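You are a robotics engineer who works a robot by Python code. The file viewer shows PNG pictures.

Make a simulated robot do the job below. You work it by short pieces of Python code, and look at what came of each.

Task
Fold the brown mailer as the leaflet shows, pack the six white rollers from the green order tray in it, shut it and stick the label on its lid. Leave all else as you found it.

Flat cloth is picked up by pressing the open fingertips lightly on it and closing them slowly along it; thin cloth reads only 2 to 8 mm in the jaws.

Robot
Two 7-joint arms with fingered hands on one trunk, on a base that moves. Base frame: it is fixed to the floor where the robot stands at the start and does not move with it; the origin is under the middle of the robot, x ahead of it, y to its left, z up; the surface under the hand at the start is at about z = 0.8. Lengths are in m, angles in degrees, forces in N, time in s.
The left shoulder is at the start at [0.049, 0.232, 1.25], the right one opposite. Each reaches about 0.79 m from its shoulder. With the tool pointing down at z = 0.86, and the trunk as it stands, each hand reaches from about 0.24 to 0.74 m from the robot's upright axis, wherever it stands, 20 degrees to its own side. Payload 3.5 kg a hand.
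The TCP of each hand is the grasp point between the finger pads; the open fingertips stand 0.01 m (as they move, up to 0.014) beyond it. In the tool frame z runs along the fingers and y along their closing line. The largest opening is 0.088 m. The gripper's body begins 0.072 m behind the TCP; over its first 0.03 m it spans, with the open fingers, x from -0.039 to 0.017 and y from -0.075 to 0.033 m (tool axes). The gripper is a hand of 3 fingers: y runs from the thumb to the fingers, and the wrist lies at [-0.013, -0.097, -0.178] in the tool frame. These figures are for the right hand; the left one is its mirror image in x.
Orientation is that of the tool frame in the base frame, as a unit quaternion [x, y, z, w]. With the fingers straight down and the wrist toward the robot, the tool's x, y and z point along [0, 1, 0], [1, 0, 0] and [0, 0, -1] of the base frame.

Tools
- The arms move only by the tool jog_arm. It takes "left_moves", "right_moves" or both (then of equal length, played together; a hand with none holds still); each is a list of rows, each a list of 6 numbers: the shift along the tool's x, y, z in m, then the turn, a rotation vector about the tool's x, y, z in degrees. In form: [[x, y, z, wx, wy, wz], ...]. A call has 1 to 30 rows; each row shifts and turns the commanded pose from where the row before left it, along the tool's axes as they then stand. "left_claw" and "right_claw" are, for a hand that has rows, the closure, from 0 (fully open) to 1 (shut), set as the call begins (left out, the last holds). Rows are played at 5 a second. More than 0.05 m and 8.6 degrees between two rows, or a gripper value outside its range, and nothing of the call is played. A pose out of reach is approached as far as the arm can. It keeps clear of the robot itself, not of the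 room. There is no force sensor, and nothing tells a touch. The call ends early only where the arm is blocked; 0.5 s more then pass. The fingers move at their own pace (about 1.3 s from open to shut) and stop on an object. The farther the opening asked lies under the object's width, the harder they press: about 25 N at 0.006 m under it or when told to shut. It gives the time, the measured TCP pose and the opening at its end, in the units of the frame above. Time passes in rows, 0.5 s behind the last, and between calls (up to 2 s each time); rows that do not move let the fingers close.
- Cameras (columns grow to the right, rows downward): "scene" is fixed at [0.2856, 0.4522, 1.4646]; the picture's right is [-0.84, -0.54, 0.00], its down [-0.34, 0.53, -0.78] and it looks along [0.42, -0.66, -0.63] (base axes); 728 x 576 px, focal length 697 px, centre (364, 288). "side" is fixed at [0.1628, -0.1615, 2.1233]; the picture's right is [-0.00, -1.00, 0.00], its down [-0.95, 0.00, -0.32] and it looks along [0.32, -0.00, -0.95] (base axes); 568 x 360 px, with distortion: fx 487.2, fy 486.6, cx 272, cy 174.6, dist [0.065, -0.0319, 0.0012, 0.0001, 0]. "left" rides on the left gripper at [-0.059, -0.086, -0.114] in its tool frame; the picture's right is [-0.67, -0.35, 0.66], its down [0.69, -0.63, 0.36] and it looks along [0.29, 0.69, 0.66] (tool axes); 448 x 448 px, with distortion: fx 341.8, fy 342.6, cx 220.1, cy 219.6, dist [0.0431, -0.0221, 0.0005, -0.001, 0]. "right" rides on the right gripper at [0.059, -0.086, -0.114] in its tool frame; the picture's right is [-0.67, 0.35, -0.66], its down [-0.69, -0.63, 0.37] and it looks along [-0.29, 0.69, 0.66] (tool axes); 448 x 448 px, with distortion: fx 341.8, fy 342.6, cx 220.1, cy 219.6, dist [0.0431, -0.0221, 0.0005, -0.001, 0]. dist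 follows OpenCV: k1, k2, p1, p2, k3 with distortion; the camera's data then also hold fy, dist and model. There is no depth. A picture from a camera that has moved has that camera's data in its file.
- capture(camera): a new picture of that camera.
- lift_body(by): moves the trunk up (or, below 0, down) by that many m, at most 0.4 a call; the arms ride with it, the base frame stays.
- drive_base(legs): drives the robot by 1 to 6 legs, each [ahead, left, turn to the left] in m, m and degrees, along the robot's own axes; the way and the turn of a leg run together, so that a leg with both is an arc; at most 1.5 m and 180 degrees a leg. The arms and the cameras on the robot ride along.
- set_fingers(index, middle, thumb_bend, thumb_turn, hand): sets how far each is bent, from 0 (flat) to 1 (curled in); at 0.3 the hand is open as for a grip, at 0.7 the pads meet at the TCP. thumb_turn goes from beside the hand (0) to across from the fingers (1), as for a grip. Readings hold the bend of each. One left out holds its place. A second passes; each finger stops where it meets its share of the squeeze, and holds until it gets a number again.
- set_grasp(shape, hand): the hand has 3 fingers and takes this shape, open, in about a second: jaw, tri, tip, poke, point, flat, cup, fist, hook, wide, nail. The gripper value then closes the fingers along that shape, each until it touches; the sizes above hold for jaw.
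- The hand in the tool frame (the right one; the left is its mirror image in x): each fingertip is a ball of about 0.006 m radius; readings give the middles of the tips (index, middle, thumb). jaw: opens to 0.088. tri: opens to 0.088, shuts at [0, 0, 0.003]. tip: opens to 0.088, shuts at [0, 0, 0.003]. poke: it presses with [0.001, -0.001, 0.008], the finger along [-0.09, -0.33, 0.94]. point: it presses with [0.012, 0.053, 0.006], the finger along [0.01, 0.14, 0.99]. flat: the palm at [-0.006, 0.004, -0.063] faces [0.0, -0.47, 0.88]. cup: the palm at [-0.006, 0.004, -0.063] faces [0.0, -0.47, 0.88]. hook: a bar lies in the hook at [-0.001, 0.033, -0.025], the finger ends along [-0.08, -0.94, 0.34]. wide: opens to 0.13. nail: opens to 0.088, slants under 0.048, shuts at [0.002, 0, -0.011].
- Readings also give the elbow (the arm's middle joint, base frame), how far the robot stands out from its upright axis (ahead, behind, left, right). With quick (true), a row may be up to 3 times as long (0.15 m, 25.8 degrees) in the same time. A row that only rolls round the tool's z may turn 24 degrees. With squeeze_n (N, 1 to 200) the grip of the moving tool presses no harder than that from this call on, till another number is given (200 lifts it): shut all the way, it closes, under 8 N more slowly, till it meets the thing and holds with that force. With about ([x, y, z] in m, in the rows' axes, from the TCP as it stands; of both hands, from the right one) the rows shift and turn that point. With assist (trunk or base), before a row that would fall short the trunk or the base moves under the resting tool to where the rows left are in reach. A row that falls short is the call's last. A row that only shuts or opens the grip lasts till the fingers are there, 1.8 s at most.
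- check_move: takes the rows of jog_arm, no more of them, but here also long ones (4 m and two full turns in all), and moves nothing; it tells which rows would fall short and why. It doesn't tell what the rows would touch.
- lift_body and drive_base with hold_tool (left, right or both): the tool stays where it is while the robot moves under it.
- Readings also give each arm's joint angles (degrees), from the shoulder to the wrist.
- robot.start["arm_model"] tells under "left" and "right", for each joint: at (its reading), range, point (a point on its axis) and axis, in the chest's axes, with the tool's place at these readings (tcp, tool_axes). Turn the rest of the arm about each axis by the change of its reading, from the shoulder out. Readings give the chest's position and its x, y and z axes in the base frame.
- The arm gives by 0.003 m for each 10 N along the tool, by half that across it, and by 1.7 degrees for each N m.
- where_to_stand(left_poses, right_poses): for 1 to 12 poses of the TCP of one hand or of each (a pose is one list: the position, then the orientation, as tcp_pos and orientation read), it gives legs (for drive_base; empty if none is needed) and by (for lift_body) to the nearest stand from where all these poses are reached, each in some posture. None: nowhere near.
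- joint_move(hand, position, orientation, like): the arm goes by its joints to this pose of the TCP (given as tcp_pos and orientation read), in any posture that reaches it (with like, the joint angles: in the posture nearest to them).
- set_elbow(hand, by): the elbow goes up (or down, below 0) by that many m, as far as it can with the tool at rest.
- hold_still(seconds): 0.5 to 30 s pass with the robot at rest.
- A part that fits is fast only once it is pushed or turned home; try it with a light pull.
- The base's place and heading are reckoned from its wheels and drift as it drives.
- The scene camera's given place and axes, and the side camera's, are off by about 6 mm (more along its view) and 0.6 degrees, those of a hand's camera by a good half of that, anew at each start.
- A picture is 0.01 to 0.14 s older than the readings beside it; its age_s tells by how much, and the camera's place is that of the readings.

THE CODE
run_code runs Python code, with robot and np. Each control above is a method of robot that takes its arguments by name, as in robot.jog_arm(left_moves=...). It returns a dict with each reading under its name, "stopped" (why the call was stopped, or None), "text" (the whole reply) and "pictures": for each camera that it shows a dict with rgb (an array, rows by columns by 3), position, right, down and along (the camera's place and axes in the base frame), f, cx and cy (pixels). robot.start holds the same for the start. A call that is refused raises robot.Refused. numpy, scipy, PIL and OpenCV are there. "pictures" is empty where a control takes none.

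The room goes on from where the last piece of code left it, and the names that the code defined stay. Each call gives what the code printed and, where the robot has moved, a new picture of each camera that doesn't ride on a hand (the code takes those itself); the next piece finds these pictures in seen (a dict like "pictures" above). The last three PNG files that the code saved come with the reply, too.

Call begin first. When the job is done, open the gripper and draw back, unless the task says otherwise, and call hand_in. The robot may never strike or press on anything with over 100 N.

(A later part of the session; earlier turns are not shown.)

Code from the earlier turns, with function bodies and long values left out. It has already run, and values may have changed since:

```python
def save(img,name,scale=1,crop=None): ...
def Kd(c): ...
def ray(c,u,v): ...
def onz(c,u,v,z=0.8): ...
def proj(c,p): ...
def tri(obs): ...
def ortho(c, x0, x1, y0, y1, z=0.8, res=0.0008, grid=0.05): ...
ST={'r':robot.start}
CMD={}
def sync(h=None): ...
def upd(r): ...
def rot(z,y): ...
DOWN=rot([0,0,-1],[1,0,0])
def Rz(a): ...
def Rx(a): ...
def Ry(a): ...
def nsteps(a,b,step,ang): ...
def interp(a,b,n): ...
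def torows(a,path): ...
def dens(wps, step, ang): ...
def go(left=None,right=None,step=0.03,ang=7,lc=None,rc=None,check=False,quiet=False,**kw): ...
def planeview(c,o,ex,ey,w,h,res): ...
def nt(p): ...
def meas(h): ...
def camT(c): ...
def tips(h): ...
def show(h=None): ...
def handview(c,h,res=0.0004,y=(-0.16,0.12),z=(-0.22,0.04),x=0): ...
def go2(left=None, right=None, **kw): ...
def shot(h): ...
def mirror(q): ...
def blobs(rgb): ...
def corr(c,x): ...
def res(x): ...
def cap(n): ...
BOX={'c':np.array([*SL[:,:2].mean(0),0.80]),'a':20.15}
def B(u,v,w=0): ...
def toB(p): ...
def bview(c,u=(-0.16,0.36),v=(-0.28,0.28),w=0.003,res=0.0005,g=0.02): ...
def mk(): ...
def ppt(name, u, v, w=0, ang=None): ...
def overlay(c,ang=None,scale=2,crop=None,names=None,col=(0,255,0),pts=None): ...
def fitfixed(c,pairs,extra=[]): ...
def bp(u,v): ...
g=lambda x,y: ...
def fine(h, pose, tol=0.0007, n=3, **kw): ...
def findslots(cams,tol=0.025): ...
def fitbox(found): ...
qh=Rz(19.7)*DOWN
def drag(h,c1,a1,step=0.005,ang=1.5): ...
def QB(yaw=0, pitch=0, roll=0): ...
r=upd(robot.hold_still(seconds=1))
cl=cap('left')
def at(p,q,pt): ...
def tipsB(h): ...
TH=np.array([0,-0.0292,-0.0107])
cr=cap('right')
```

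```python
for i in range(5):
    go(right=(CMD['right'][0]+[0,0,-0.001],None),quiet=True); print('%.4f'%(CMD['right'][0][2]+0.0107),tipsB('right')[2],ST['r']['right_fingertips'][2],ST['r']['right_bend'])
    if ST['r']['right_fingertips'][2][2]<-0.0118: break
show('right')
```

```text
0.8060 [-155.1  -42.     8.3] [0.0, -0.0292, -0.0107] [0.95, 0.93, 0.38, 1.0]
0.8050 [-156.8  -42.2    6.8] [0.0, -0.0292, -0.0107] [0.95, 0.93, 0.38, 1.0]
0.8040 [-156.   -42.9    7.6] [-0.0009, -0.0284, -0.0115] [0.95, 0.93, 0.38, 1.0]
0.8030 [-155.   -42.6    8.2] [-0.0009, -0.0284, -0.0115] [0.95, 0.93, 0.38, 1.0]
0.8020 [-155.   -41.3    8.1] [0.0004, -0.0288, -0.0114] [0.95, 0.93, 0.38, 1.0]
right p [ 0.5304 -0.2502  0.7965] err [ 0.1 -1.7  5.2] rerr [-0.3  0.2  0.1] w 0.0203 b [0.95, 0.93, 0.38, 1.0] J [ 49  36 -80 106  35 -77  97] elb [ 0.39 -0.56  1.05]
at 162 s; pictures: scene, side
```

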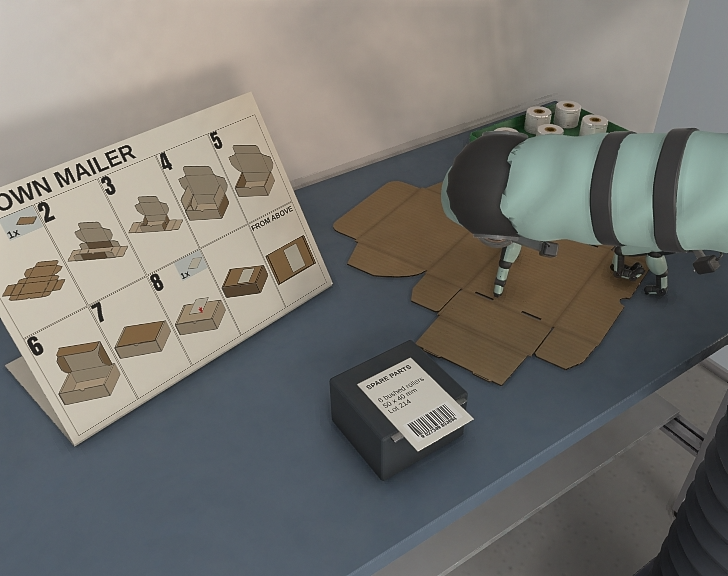

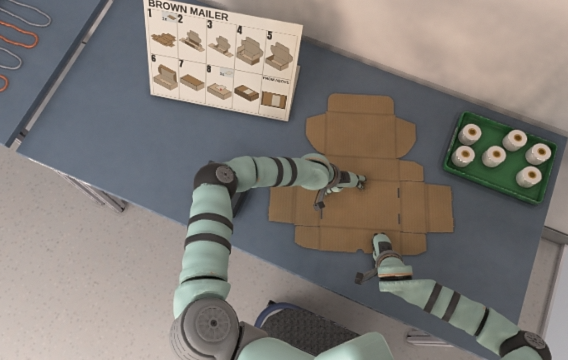

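```python
def dB(h,du=0,dv=0,dw=0,**kw):
    return go(**{h:(CMD[h][0]+Rz(BOX['a']).apply([du,dv,dw]),None)},**kw)
dB('right',dw=0.002,quiet=True)
ims=[]
for du in (0.010,0.003,0.002,0.002):
    dB('right',du=du,step=0.003,quiet=True); print(tipsB('right')[2],ST['r']['right_fingertips'][2],ST['r']['right_bend'],tipsB('left')[0])
    cr=cap('right'); ims.append(overlay(cr,scale=3,crop=(70,180,290,420),names=['F']))
save(np.vstack([np.hstack(ims[:2]),np.hstack(ims[2:])]),'a.png'); show()
```

```text
[-146.1  -41.6    6.8] [0.0004, -0.0288, -0.0114] [0.95, 0.93, 0.38, 1.0] [44.2 -3.6  9.1]
[-142.5  -40.2    6.8] [0.0004, -0.0288, -0.0114] [0.95, 0.93, 0.38, 1.0] [42.4 -2.9 11.4]
[-142.   -42.     6.7] [-0.0005, -0.0297, -0.0107] [0.95, 0.93, 0.38, 1.0] [42.6 -3.  11.2]
[-141.7  -40.7    7.1] [0.001, -0.0306, -0.0113] [0.95, 0.93, 0.38, 1.0] [42.6 -3.2 11.1]
left p [ 0.6525 -0.1138  0.8123] err [-1.   0.2  5.8] rerr [-0.6 -0.7  0.2] w 0.082 b [0.3, 0.29, 0.35, 0.97] J [ 72  40 -98  75  94 -20  -2] elb [0.44 0.15 1.15]
right p [ 0.5447 -0.2453  0.7955] err [-1.7 -2.4  2.2] rerr [-0.4  0.4  0.1] w 0.0209 b [0.95, 0.93, 0.38, 1.0] J [ 51  34 -80 102  37 -75  96] elb [ 0.4  -0.56  1.06]
at 165 s; pictures: scene, side, a.png
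```

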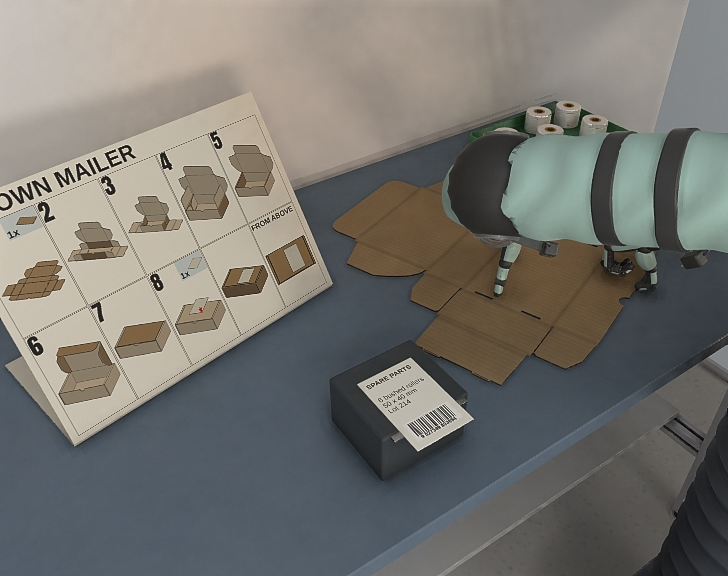

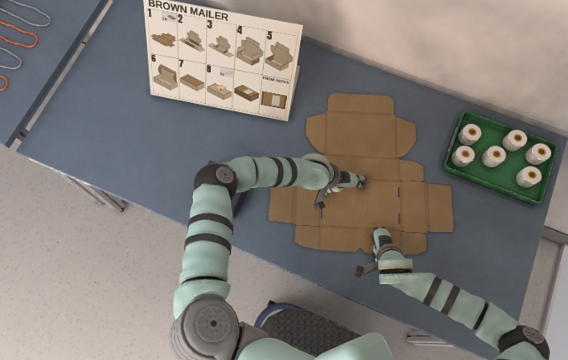

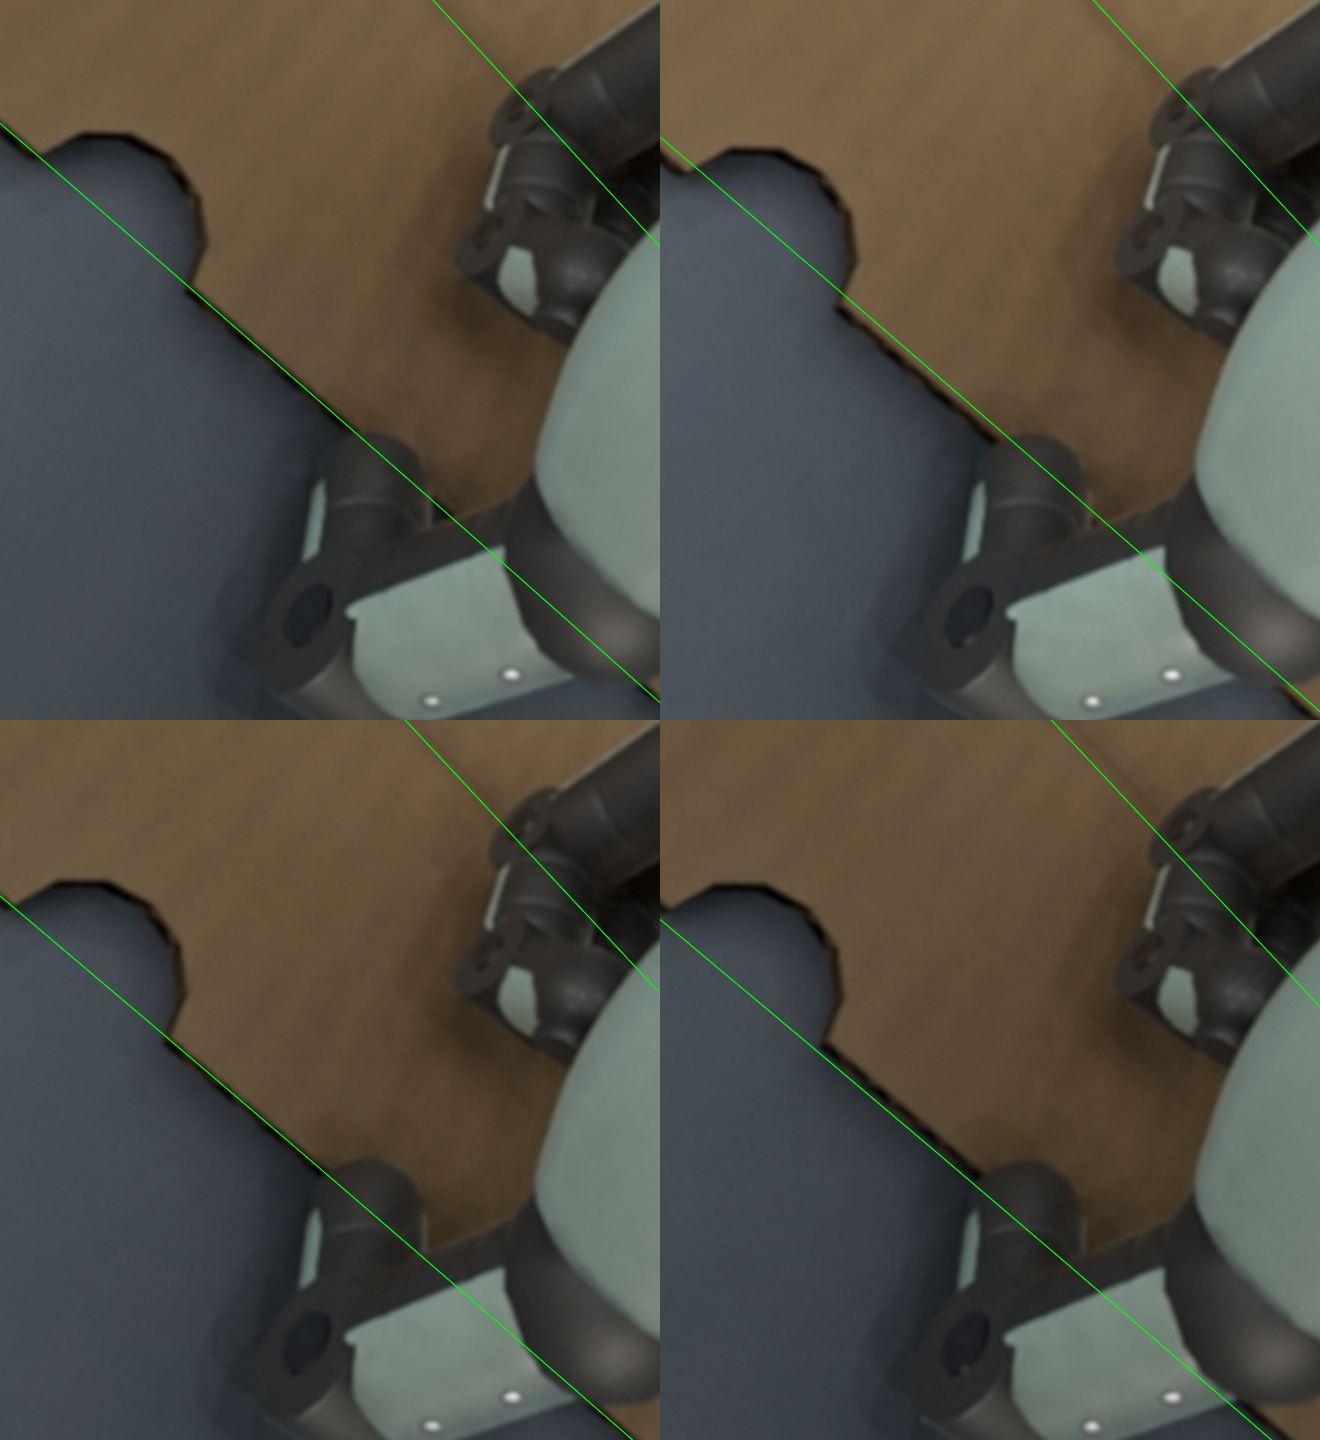

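```python
def tipcmd(h,pt): return toB(CMD[h][0]+CMD[h][1].apply(pt))
print(tipcmd('right',TH))
def arcF(th,r,off,v=-0.04):
    # point at radius r from the front crease, off toward the inner face; th from flat
    t=np.radians(th); return B(-0.0715-r*np.cos(t)+off*np.sin(t),v,0.0015+r*np.sin(t)+off*np.cos(t))
q=CMD['right'][1]
go(right=[at(arcF(a,0.0665,0.0045),q,TH) for a in (0,3,6,9,12)],step=0.002)
print(tipsB('right')[2],ST['r']['right_fingertips'][2])
cr=cap('right'); cs=cap('scene')
save(np.hstack([overlay(cr,{'F':12},scale=2,names=['F','floor']),overlay(cs,{'F':12},scale=4,crop=(490,180,714,404),names=['F','floor'])]),'a.png')
```

```text
[-0.138 -0.04   0.004]
right p [ 0.5499 -0.2432  0.8087] err [ 1.3 -1.1 -0.3] rerr [-0.2  0.1  0.1] w 0.0202 b [0.95, 0.93, 0.38, 1.0] J [ 52  35 -79 104  38 -76  96] elb [ 0.4  -0.55  1.06]
[-134.9  -39.8   19.2] [0.0017, -0.0293, -0.0104]
at 167 s; pictures: scene, side, a.png
```

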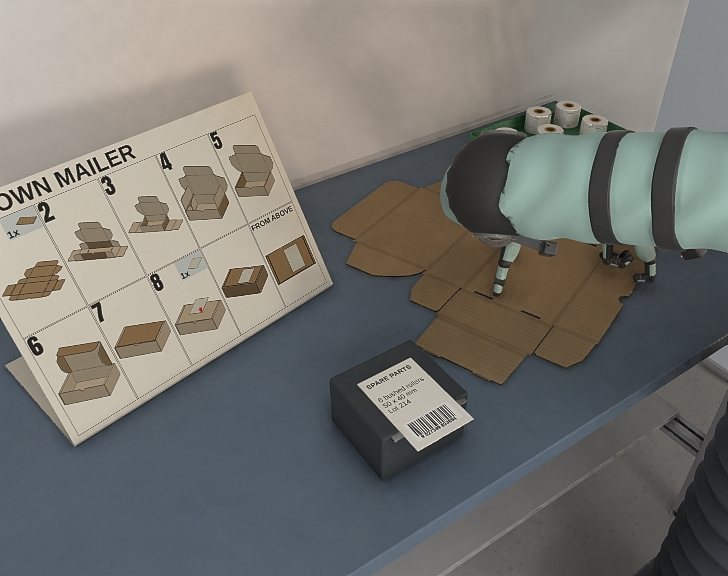

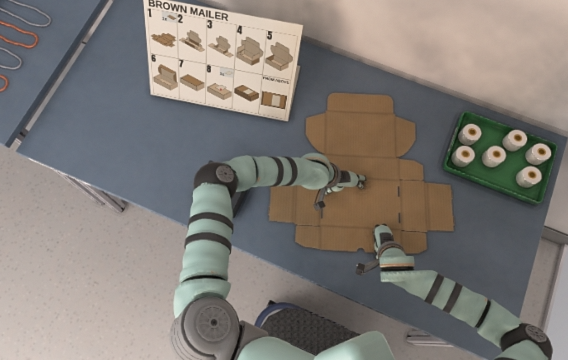

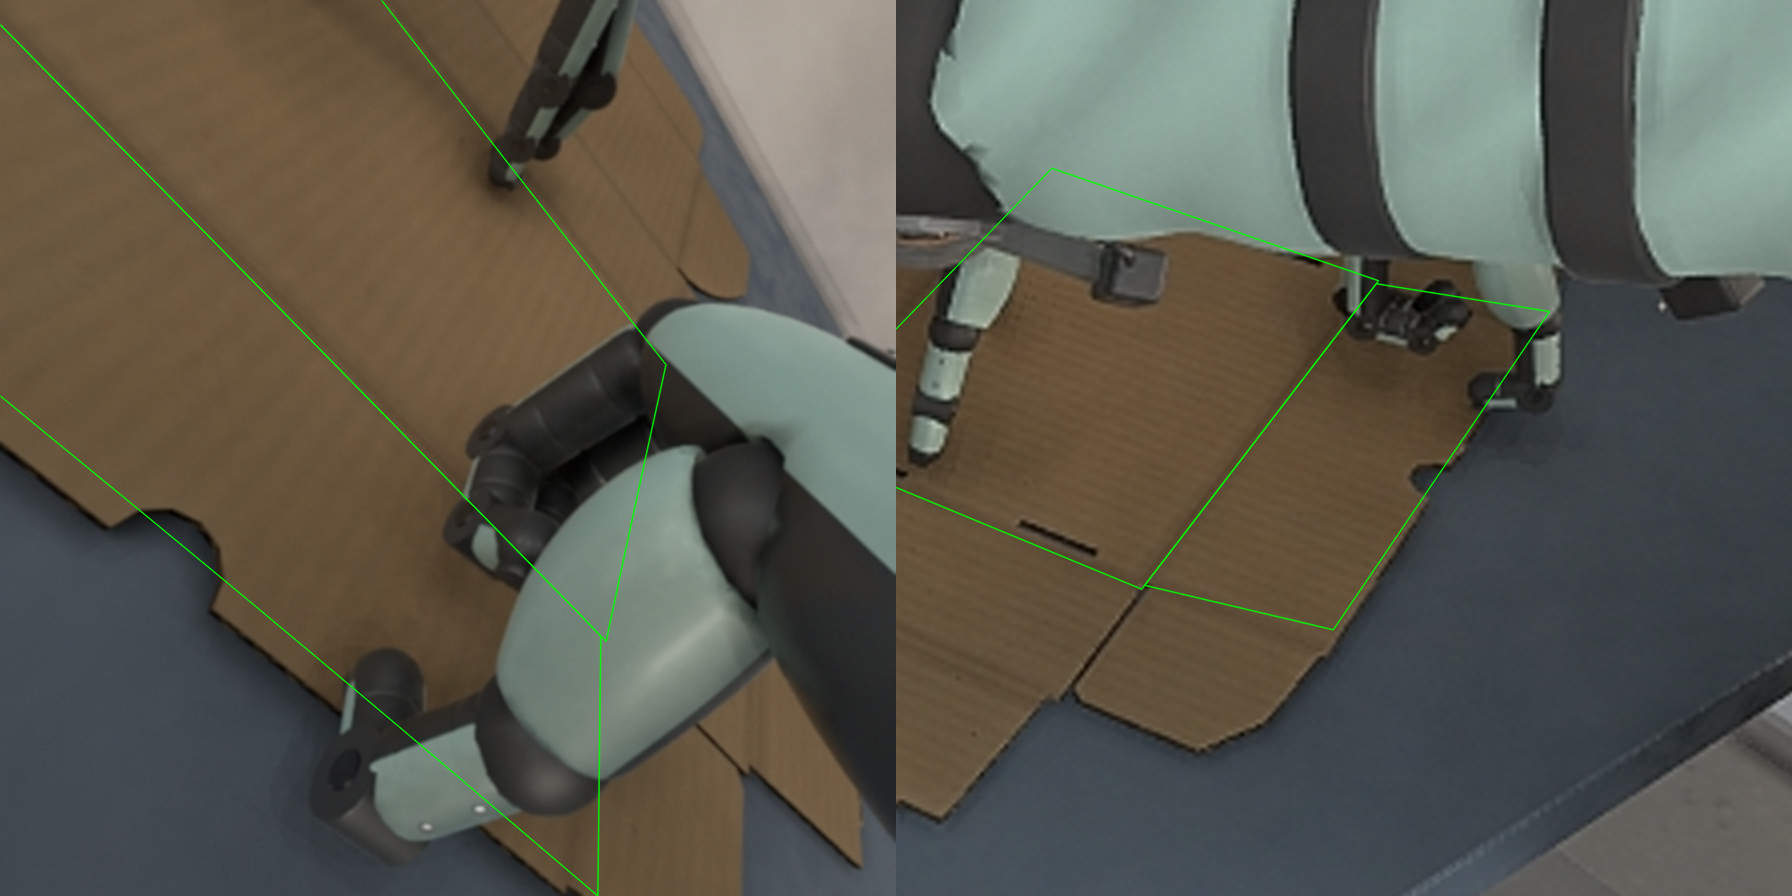

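```python
dB('right',du=-0.02,dw=0.03,quiet=True)
r=upd(robot.set_grasp(shape='jaw',hand='right'))
go(right=[CMD['right']]*5,rc=0.3,quiet=True)
r=upd(robot.set_fingers(index=0.95,middle=0.95,hand='right')); r=upd(robot.hold_still(seconds=1.5)); print(r['right_fingertips'],r['right_bend'])
TH=np.array(r['right_fingertips'][2])
cl=cap('left');cr=cap('right')
fitbox(findslots([cl,cr,cap('scene')]))
go(right=at(B(-0.152,-0.04,0.015),QB(0),TH),step=0.008); print(tipsB('right')[2])
go(right=at(B(-0.152,-0.04,0.004),QB(0),TH),step=0.003); print(tipsB('right')[2],ST['r']['right_fingertips'][2])
save(overlay(cap('right'),pts=tips('right')),'a.png')
```

```text
[[0.003, -0.013, -0.0338], [-0.0077, -0.0104, -0.0414], [0.0008, -0.0371, 0.003]] [0.91, 0.95, 0.38, 1.0]
BOX {'c': array([ 0.6383, -0.1692,  0.8   ]), 'a': 19.631360198717534} 4 [[0.4, 0.0], [-0.4, 0.1], [0.3, 0.1], [-0.3, -0.2]]
right p [ 0.5453 -0.2483  0.8189] err [ 1.5 -2.1  0.9] rerr [-0.3  0.2  0.2] w 0.0369 b [0.95, 0.95, 0.38, 1.0] J [ 52  36 -79 107  40 -78  96] elb [ 0.4  -0.56  1.07]
[-151.3  -42.6   16.1]
right p [ 0.5449 -0.2466  0.8086] err [ 1.1 -0.4  1.6] rerr [-0.5  0.3  0.4] w 0.0373 b [0.95, 0.95, 0.38, 1.0] J [ 51  36 -80 105  38 -76  95] elb [ 0.39 -0.56  1.06]
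[-151.6  -41.9    6.6] [-0.0001, -0.0376, 0.0023]
at 176 s; pictures: scene, side, a.png
```

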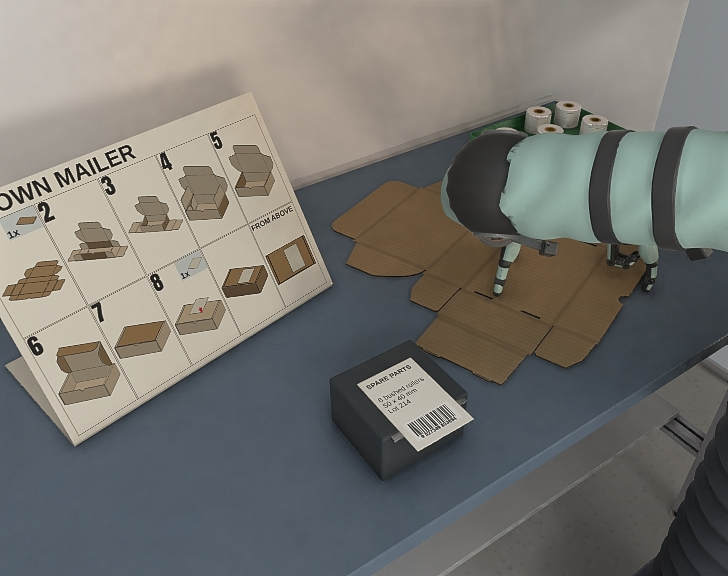

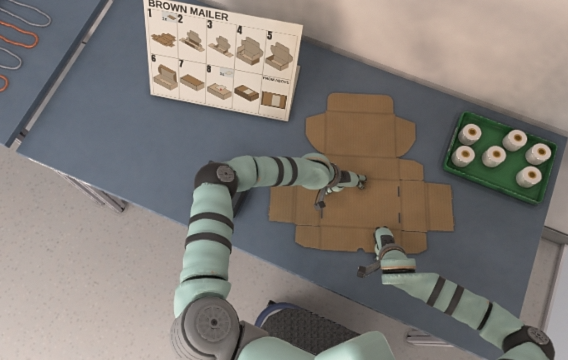

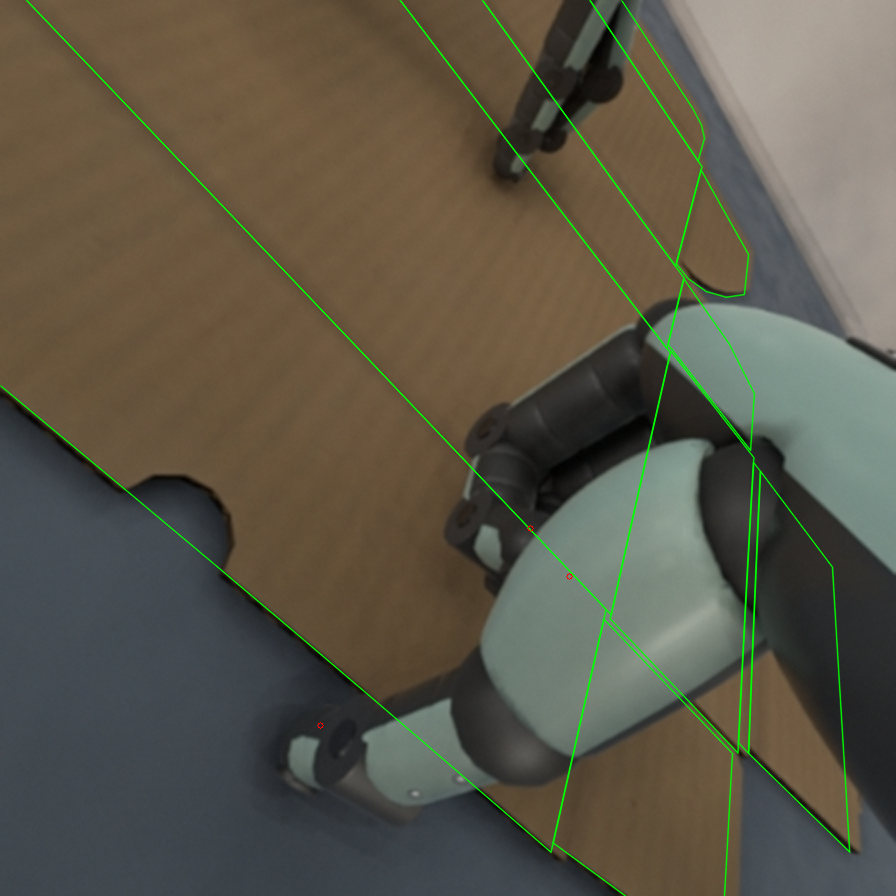

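```python
dB('left',dw=-0.0015,quiet=True)
q=CMD['right'][1]
go(right=at(B(-0.1415,-0.04,0.0042),q,TH),step=0.003); print(tipsB('right')[2],ST['r']['right_fingertips'][2])
go(right=[at(arcF(a,0.0700,0.004),q,TH) for a in (0,4,8,12,16)],step=0.005)
print(tipsB('right')[2],ST['r']['right_fingertips'][2])
cr=cap('right'); cs=cap('scene')
save(np.hstack([overlay(cr,{'F':16},scale=2,names=['F','floor']),overlay(cs,{'F':16},scale=4,crop=(490,180,714,404),names=['F','floor'])]),'a.png')
```

```text
right p [ 0.5539 -0.2439  0.8076] err [ 0.2 -1.2  0.4] rerr [-0.4  0.5  0.3] w 0.0385 b [0.95, 0.95, 0.36, 1.0] J [ 52  35 -79 103  39 -75  94] elb [ 0.4  -0.56  1.06]
[-145.9  -43.1    5.6] [-0.0009, -0.0413, 0.0025]
right p [ 0.556  -0.242   0.8285] err [-1.2 -0.6  0.9] rerr [-0.3  0.2  0.3] w 0.0368 b [0.95, 0.95, 0.38, 1.0] J [ 53  36 -78 105  42 -78  94] elb [ 0.41 -0.56  1.07]
[-138.7  -41.3   27.1] [-0.0002, -0.0368, 0.0016]
at 180 s; pictures: scene, side, a.png
```

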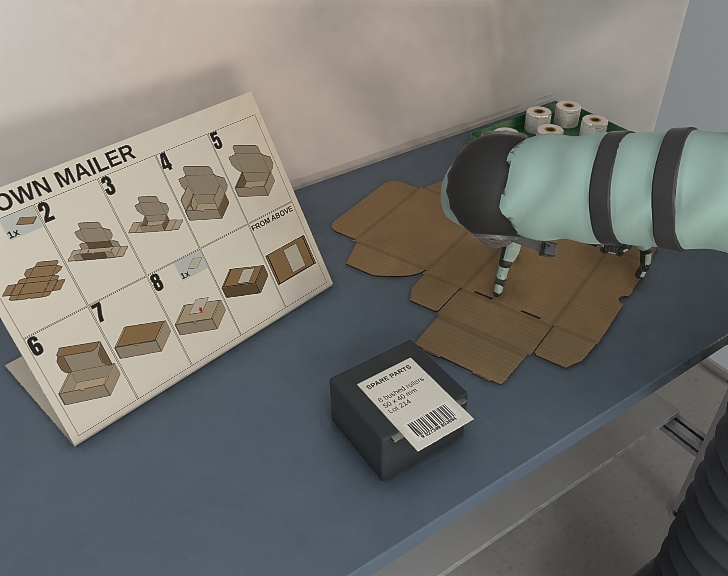

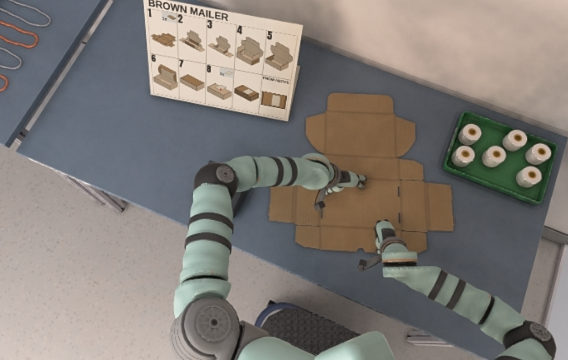

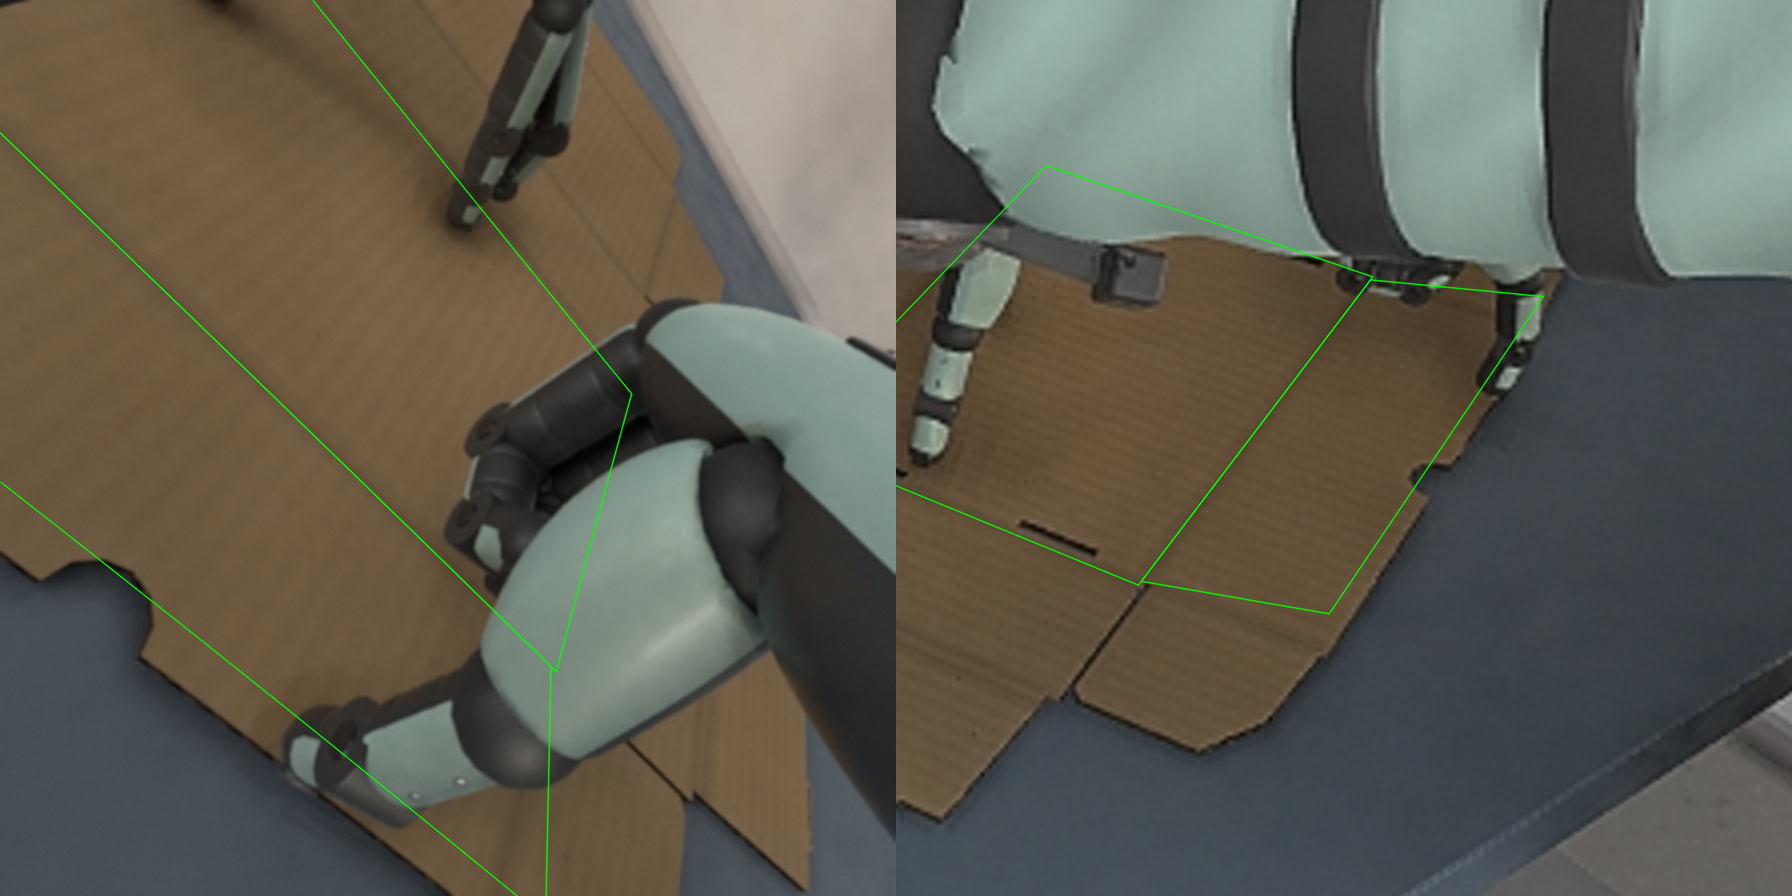

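```python
go(right=[at(B(-0.155,-0.04,0.025),q,TH),at(B(-0.153,-0.04,0.012),q,TH)],step=0.008,quiet=True)
go(right=at(B(-0.152,-0.04,0.004),q,TH),step=0.003,quiet=True)
for u in (-0.141,-0.138,-0.135):
    go(right=at(B(u,-0.04,0.004),q,TH),step=0.003); print(tipsB('right')[2],ST['r']['right_fingertips'][2],tipsB('left')[0])
ims=[]
for a in (3,6,10):
    go(right=at(arcF(a,0.0635,0.003),q,TH),step=0.004)
    print(tipsB('right')[2],ST['r']['right_fingertips'][2])
    ims.append(overlay(cap('right'),{'F':0},scale=2,crop=(0,150,280,448),names=['F','floor']))
save(np.hstack(ims),'a.png')
```

```text
right p [ 0.554  -0.2422  0.8085] err [-0.2  0.3  1.5] rerr [-0.4  0.4  0.3] w 0.0382 b [0.95, 0.95, 0.37, 1.0] J [ 52  35 -79 103  39 -75  94] elb [ 0.4  -0.56  1.06]
[-145.3  -41.6    6.9] [-0.0009, -0.0413, 0.002] [42.3 -3.4 10.5]
right p [ 0.5568 -0.2421  0.8066] err [-0.2 -0.6 -0.4] rerr [-0.4  0.3  0.3] w 0.0384 b [0.95, 0.95, 0.36, 1.0] J [ 53  34 -79 102  39 -75  94] elb [ 0.4  -0.55  1.06]
[-143.5  -42.     4.6] [-0.0005, -0.0422, 0.0023] [42.3 -3.4 10.5]
right p [ 0.5602 -0.241   0.8077] err [ 0.4 -0.5  0.7] rerr [-0.6  0.4  0.3] w 0.0392 b [0.95, 0.95, 0.37, 1.0] J [ 53  34 -79 102  40 -74  93] elb [ 0.4  -0.55  1.07]
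[-140.5  -41.3    7.1] [0.0003, -0.0428, 0.001] [41.9 -3.5 10.9]
right p [ 0.5601 -0.2406  0.8107] err [ 0.1 -0.2 -0.1] rerr [-0.3  0.2  0.3] w 0.0379 b [0.95, 0.95, 0.36, 1.0] J [ 53  34 -79 102  40 -75  94] elb [ 0.41 -0.55  1.06]
[-136.6  -42.     8.4] [-0.0008, -0.039, 0.0025]
right p [ 0.5627 -0.2417  0.8128] err [ 2.2 -1.4 -1.3] rerr [-0.3  0.2  0.3] w 0.037 b [0.95, 0.95, 0.35, 1.0] J [ 54  35 -80 102  40 -75  94] elb [ 0.41 -0.55  1.07]
[-134.4  -43.    10.9] [0.0001, -0.0388, 0.0021]
right p [ 0.5618 -0.2413  0.8163] err [ 0.6 -1.3 -2.2] rerr [-0.3  0.2  0.3] w 0.0369 b [0.95, 0.95, 0.38, 1.0] J [ 54  35 -79 103  41 -75  94] elb [ 0.4  -0.56  1.07]
[-133.   -42.6   14. ] [-0.0002, -0.0367, 0.0025]
at 187 s; pictures: scene, side, a.png
```

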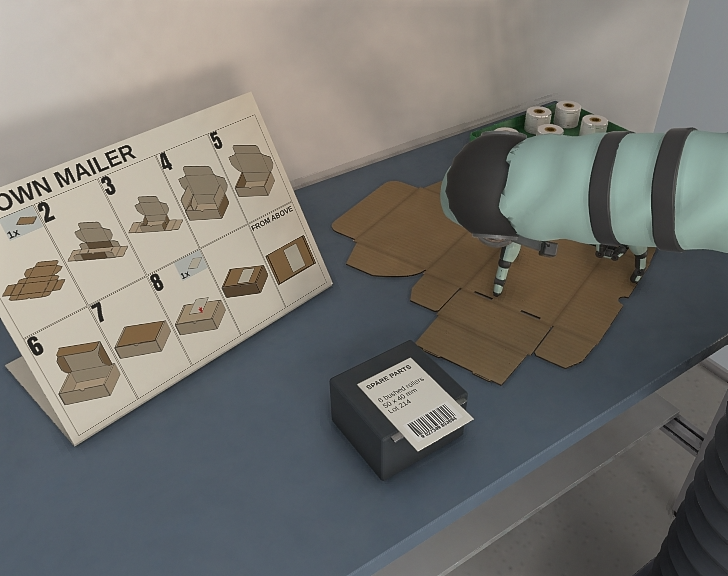

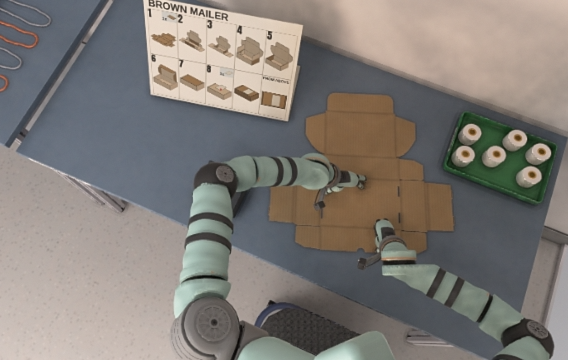

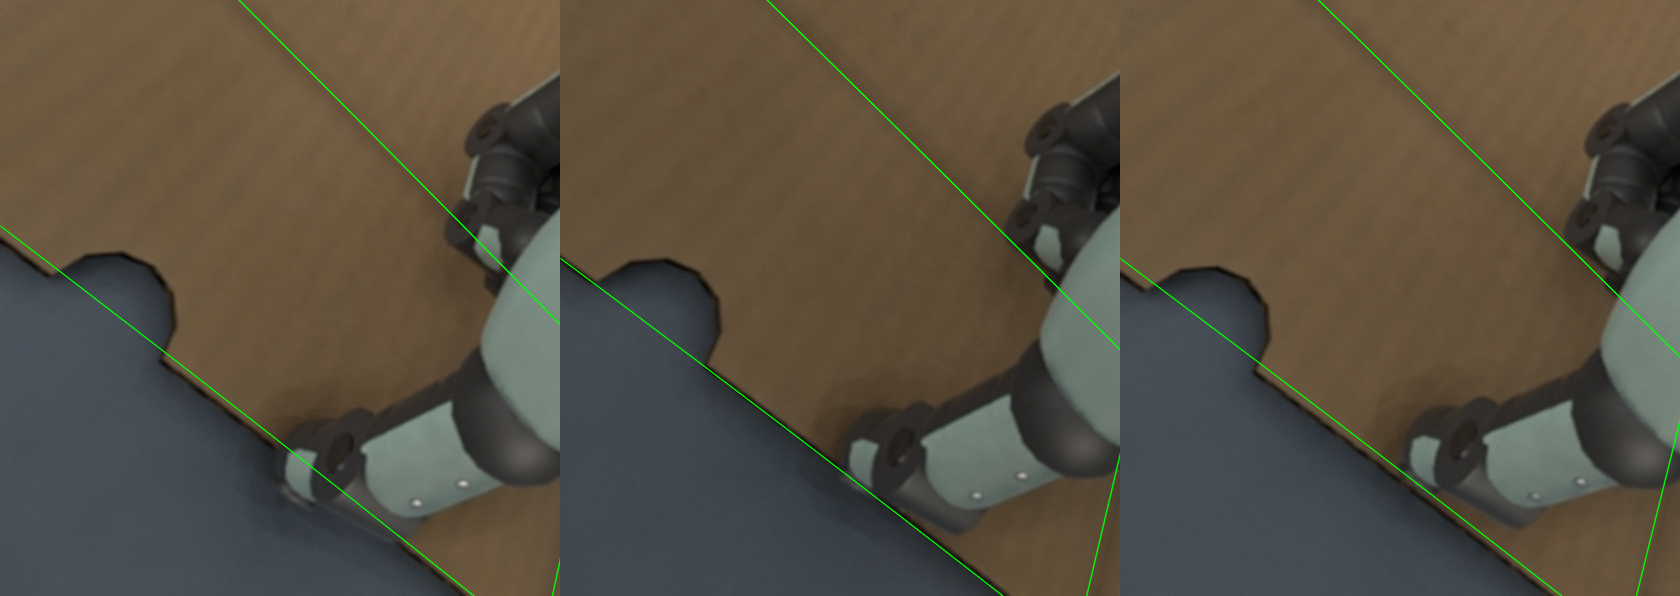

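```python
dB('right',du=-0.03,dw=0.03,quiet=True)
r=upd(robot.set_grasp(shape='nail',hand='right'))
go(right=[CMD['right']]*5,rc=0.5,quiet=True)
r=upd(robot.set_fingers(index=0.95,hand='right')); r=upd(robot.hold_still(seconds=1.5)); print(r['right_fingertips'],r['right_bend'])
TH=np.array(r['right_fingertips'][2]); q=QB(0,13)
go(right=at(B(-0.152,-0.04,0.015),q,TH),step=0.008); print(tipsB('right')[2])
go(right=at(B(-0.150,-0.04,0.005),q,TH),step=0.003); print(tipsB('right')[2],ST['r']['right_fingertips'][2])
ims=[]
for u in (-0.142,-0.139,-0.137):
    go(right=at(B(u,-0.04,0.005),q,TH),step=0.003); print(tipsB('right')[2],ST['r']['right_fingertips'][2],tipsB('left')[0])
    ims.append(overlay(cap('right'),{'F':0},scale=2,crop=(0,150,280,448),names=['F','floor']))
for a in (3,7,12):
    go(right=at(arcF(a,0.0655,0.005),q,TH),step=0.004)
    print(tipsB('right')[2],ST['r']['right_fingertips'][2])
    ims.append(overlay(cap('right'),{'F':0},scale=2,crop=(0,150,280,448),names=['F','floor']))
save(np.vstack([np.hstack(ims[:3]),np.hstack(ims[3:])]),'a.png')
```

```text
[[0.0038, -0.0097, -0.041], [-0.0068, -0.003, -0.0402], [0.001, -0.029, -0.0112]] [0.95, 0.93, 0.38, 1.0]
right p [ 0.5379 -0.249   0.8104] err [-0.  -0.5 -0.2] rerr [-0.4 -0.1  0.3] w 0.02 b [0.95, 0.93, 0.38, 1.0] J [ 45  38 -81 110  16 -75 104] elb [ 0.37 -0.58  1.04]
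[-152.2  -40.6   14.8]
right p [ 0.539  -0.2493  0.8017] err [-0.8 -1.5  1.1] rerr [-0.3  0.3  0.3] w 0.0199 b [0.95, 0.93, 0.38, 1.0] J [ 44  37 -82 108  15 -74 104] elb [ 0.37 -0.57  1.04]
[-150.4  -41.6    7.2] [0.0007, -0.028, -0.0119]
right p [ 0.5462 -0.2462  0.8028] err [-1.1 -1.1  2.2] rerr [-0.2  0.3  0.2] w 0.02 b [0.95, 0.93, 0.38, 1.0] J [ 45  36 -81 107  15 -72 103] elb [ 0.37 -0.58  1.04]
[-143.9  -42.     8.4] [-0.0002, -0.0293, -0.0123] [42.  -4.1 11.2]
right p [ 0.549  -0.2467  0.8028] err [-1.1 -2.6  2.2] rerr [-0.4  0.3  0.2] w 0.0209 b [0.95, 0.93, 0.38, 1.0] J [ 45  36 -81 106  16 -72 103] elb [ 0.37 -0.57  1.04]
[-141.   -43.3    6.8] [-0.0001, -0.0293, -0.0106] [42.1 -3.8 11.7]
right p [ 0.5494 -0.2451  0.8015] err [-2.6 -1.6  0.9] rerr [-0.4  0.3  0.3] w 0.021 b [0.95, 0.93, 0.38, 1.0] J [ 46  36 -81 106  16 -72 102] elb [ 0.38 -0.57  1.04]
[-140.1  -41.9    5.5] [-0.0001, -0.0293, -0.0106] [42.2 -3.8 11.1]
right p [ 0.5518 -0.246   0.8033] err [-0.6 -2.6 -2.2] rerr [-0.2  0.   0.2] w 0.0213 b [0.95, 0.93, 0.38, 1.0] J [ 46  36 -82 106  15 -72 103] elb [ 0.38 -0.57  1.04]
[-138.2  -43.4    7.1] [-0.0001, -0.0293, -0.0106]
right p [ 0.5523 -0.2446  0.8082] err [-0.8 -1.5 -1.9] rerr [-0.1 -0.   0.3] w 0.0212 b [0.95, 0.93, 0.38, 1.0] J [ 46  36 -81 107  16 -72 103] elb [ 0.38 -0.57  1.04]
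[-137.3  -42.4   11.9] [-0.0001, -0.0293, -0.0106]
right p [ 0.5547 -0.2439  0.8143] err [ 0.3 -1.2 -1.3] rerr [-0.1 -0.   0.3] w 0.0198 b [0.95, 0.93, 0.38, 1.0] J [ 47  37 -81 108  17 -73 103] elb [ 0.38 -0.57  1.04]
[-134.6  -43.    18.5] [-0.0006, -0.029, -0.011]
at 203 s; pictures: scene, side, a.png
```

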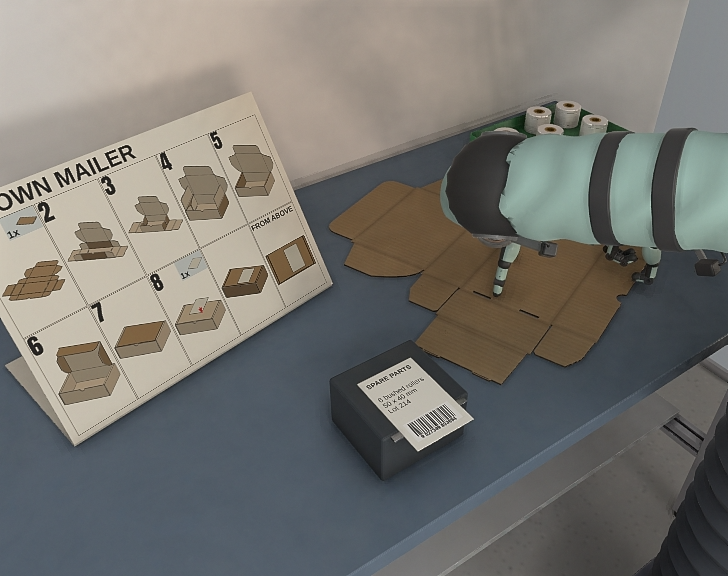

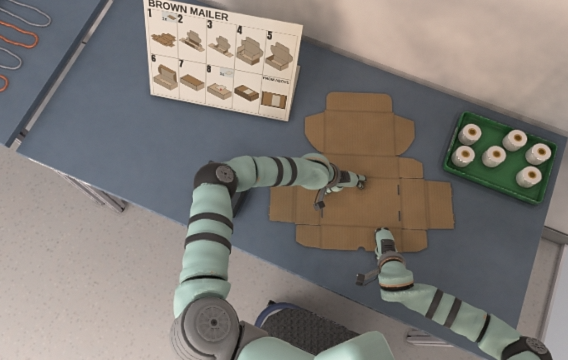

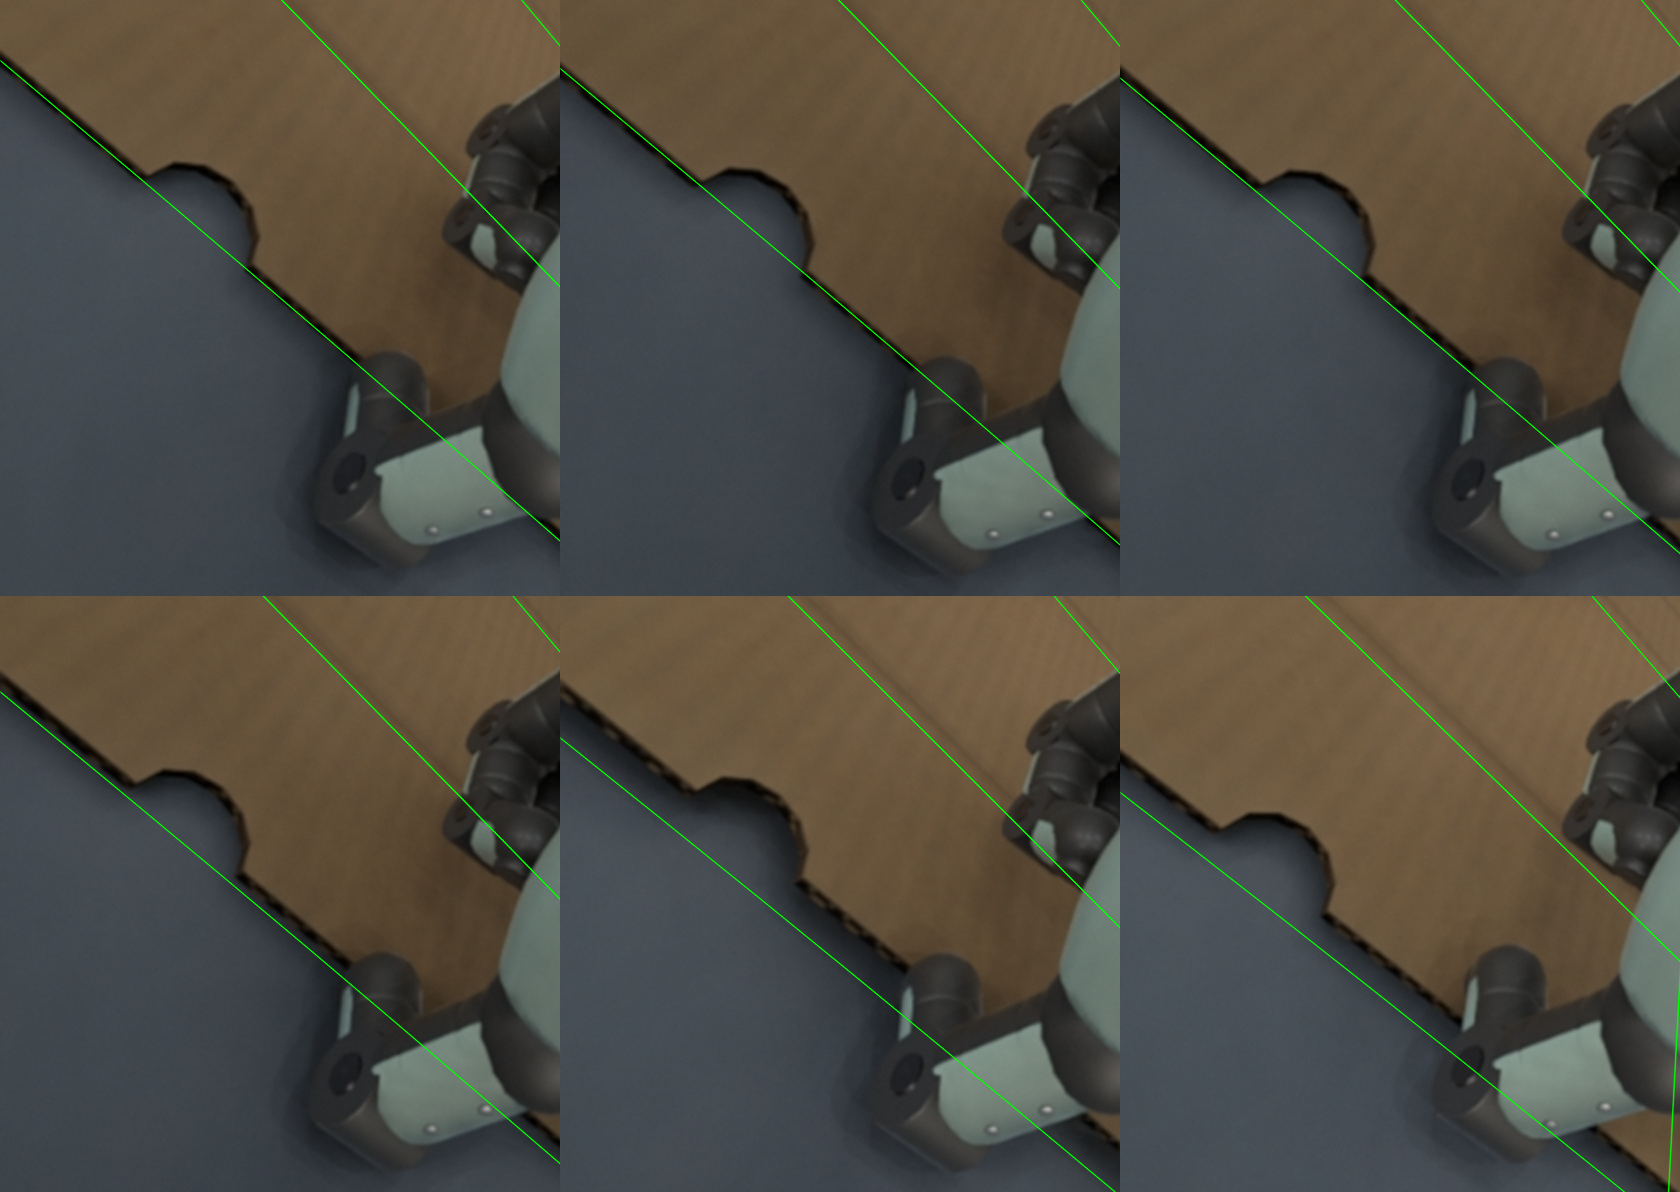

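```python
go(right=at(B(-0.155,-0.04,0.03),q,TH),step=0.008,quiet=True)
cl=cap('left');cr=cap('right');cs=cap('scene')
fitbox(findslots([cl,cr,cs,cap('scene')]))
save(np.hstack([overlay(cr,scale=2,names=['F','floor']),overlay(cs,scale=4,crop=(490,180,714,404),names=['F','floor'])]),'a.png')
dB('left',dw=-0.002); print(tipsB('left'))
q=QB(0,13)
go(right=at(B(-0.152,-0.035,0.012),q,TH),step=0.008,quiet=True)
go(right=at(B(-0.150,-0.035,0.005),q,TH),step=0.003,quiet=True)
go(right=at(B(-0.1385,-0.035,0.005),q,TH),step=0.003); print(tipsB('right')[2],ST['r']['right_fingertips'][2])
ims=[]
for a,rr,pt in ((3,0.0665,13),(6,0.066,17),(9,0.0655,22),(12,0.065,27),(16,0.0645,30),(20,0.064,30)):
    go(right=at(arcF(a,rr,0.0045,-0.035),QB(0,pt),TH),step=0.003,ang=2.5,quiet=True)
    print(tipsB('right')[2],ST['r']['right_fingertips'][2])
    ims.append(overlay(cap('right'),{'F':0},scale=2,crop=(0,150,280,448),names=['F','floor']))
save(np.vstack([np.hstack(ims[:3]),np.hstack(ims[3:])]),'b.png')
```

```text
BOX {'c': array([ 0.6418, -0.1676,  0.8   ]), 'a': 20.635556751374068} 7 [[0.8, -0.6], [-0.4, -1.1], [2.2, 0.9], [-0.6, 0.6], [-0.8, -0.2], [-0.6, 0.6], [-0.8, -0.2]]
left p [ 0.6547 -0.1128  0.8114] err [1.2 1.3 8.4] rerr [-1.  -1.1  0.1] w 0.0881 b [0.3, 0.3, 0.3, 0.97] J [ 71  40 -98  75  95 -20  -3] elb [0.44 0.15 1.15]
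[[38.7 -3.2 10.6]
 [51.7 -0.1 10.6]
 [18.7 96.2  9. ]]
right p [ 0.5508 -0.2425  0.8025] err [-2.8 -3.2  1.9] rerr [-0.4  0.2  0.3] w 0.0208 b [0.95, 0.93, 0.38, 1.0] J [ 46  36 -82 105  16 -71 102] elb [ 0.38 -0.57  1.04]
[-143.6  -38.     6.5] [0.0002, -0.0304, -0.0109]
[-142.2  -38.     9.2] [0.0002, -0.0304, -0.0109]
[-141.6  -36.    11.9] [0.0003, -0.0308, -0.0109]
[-140.   -38.5   15.2] [-0.0016, -0.0314, -0.0115]
[-138.7  -38.2   16.8] [-0.0007, -0.0312, -0.0105]
[-137.8  -38.6   21.5] [-0.0007, -0.0312, -0.0105]
[-135.5  -38.4   25.7] [-0.0005, -0.0308, -0.0112]
at 216 s; pictures: scene, side, a.png, b.png
```

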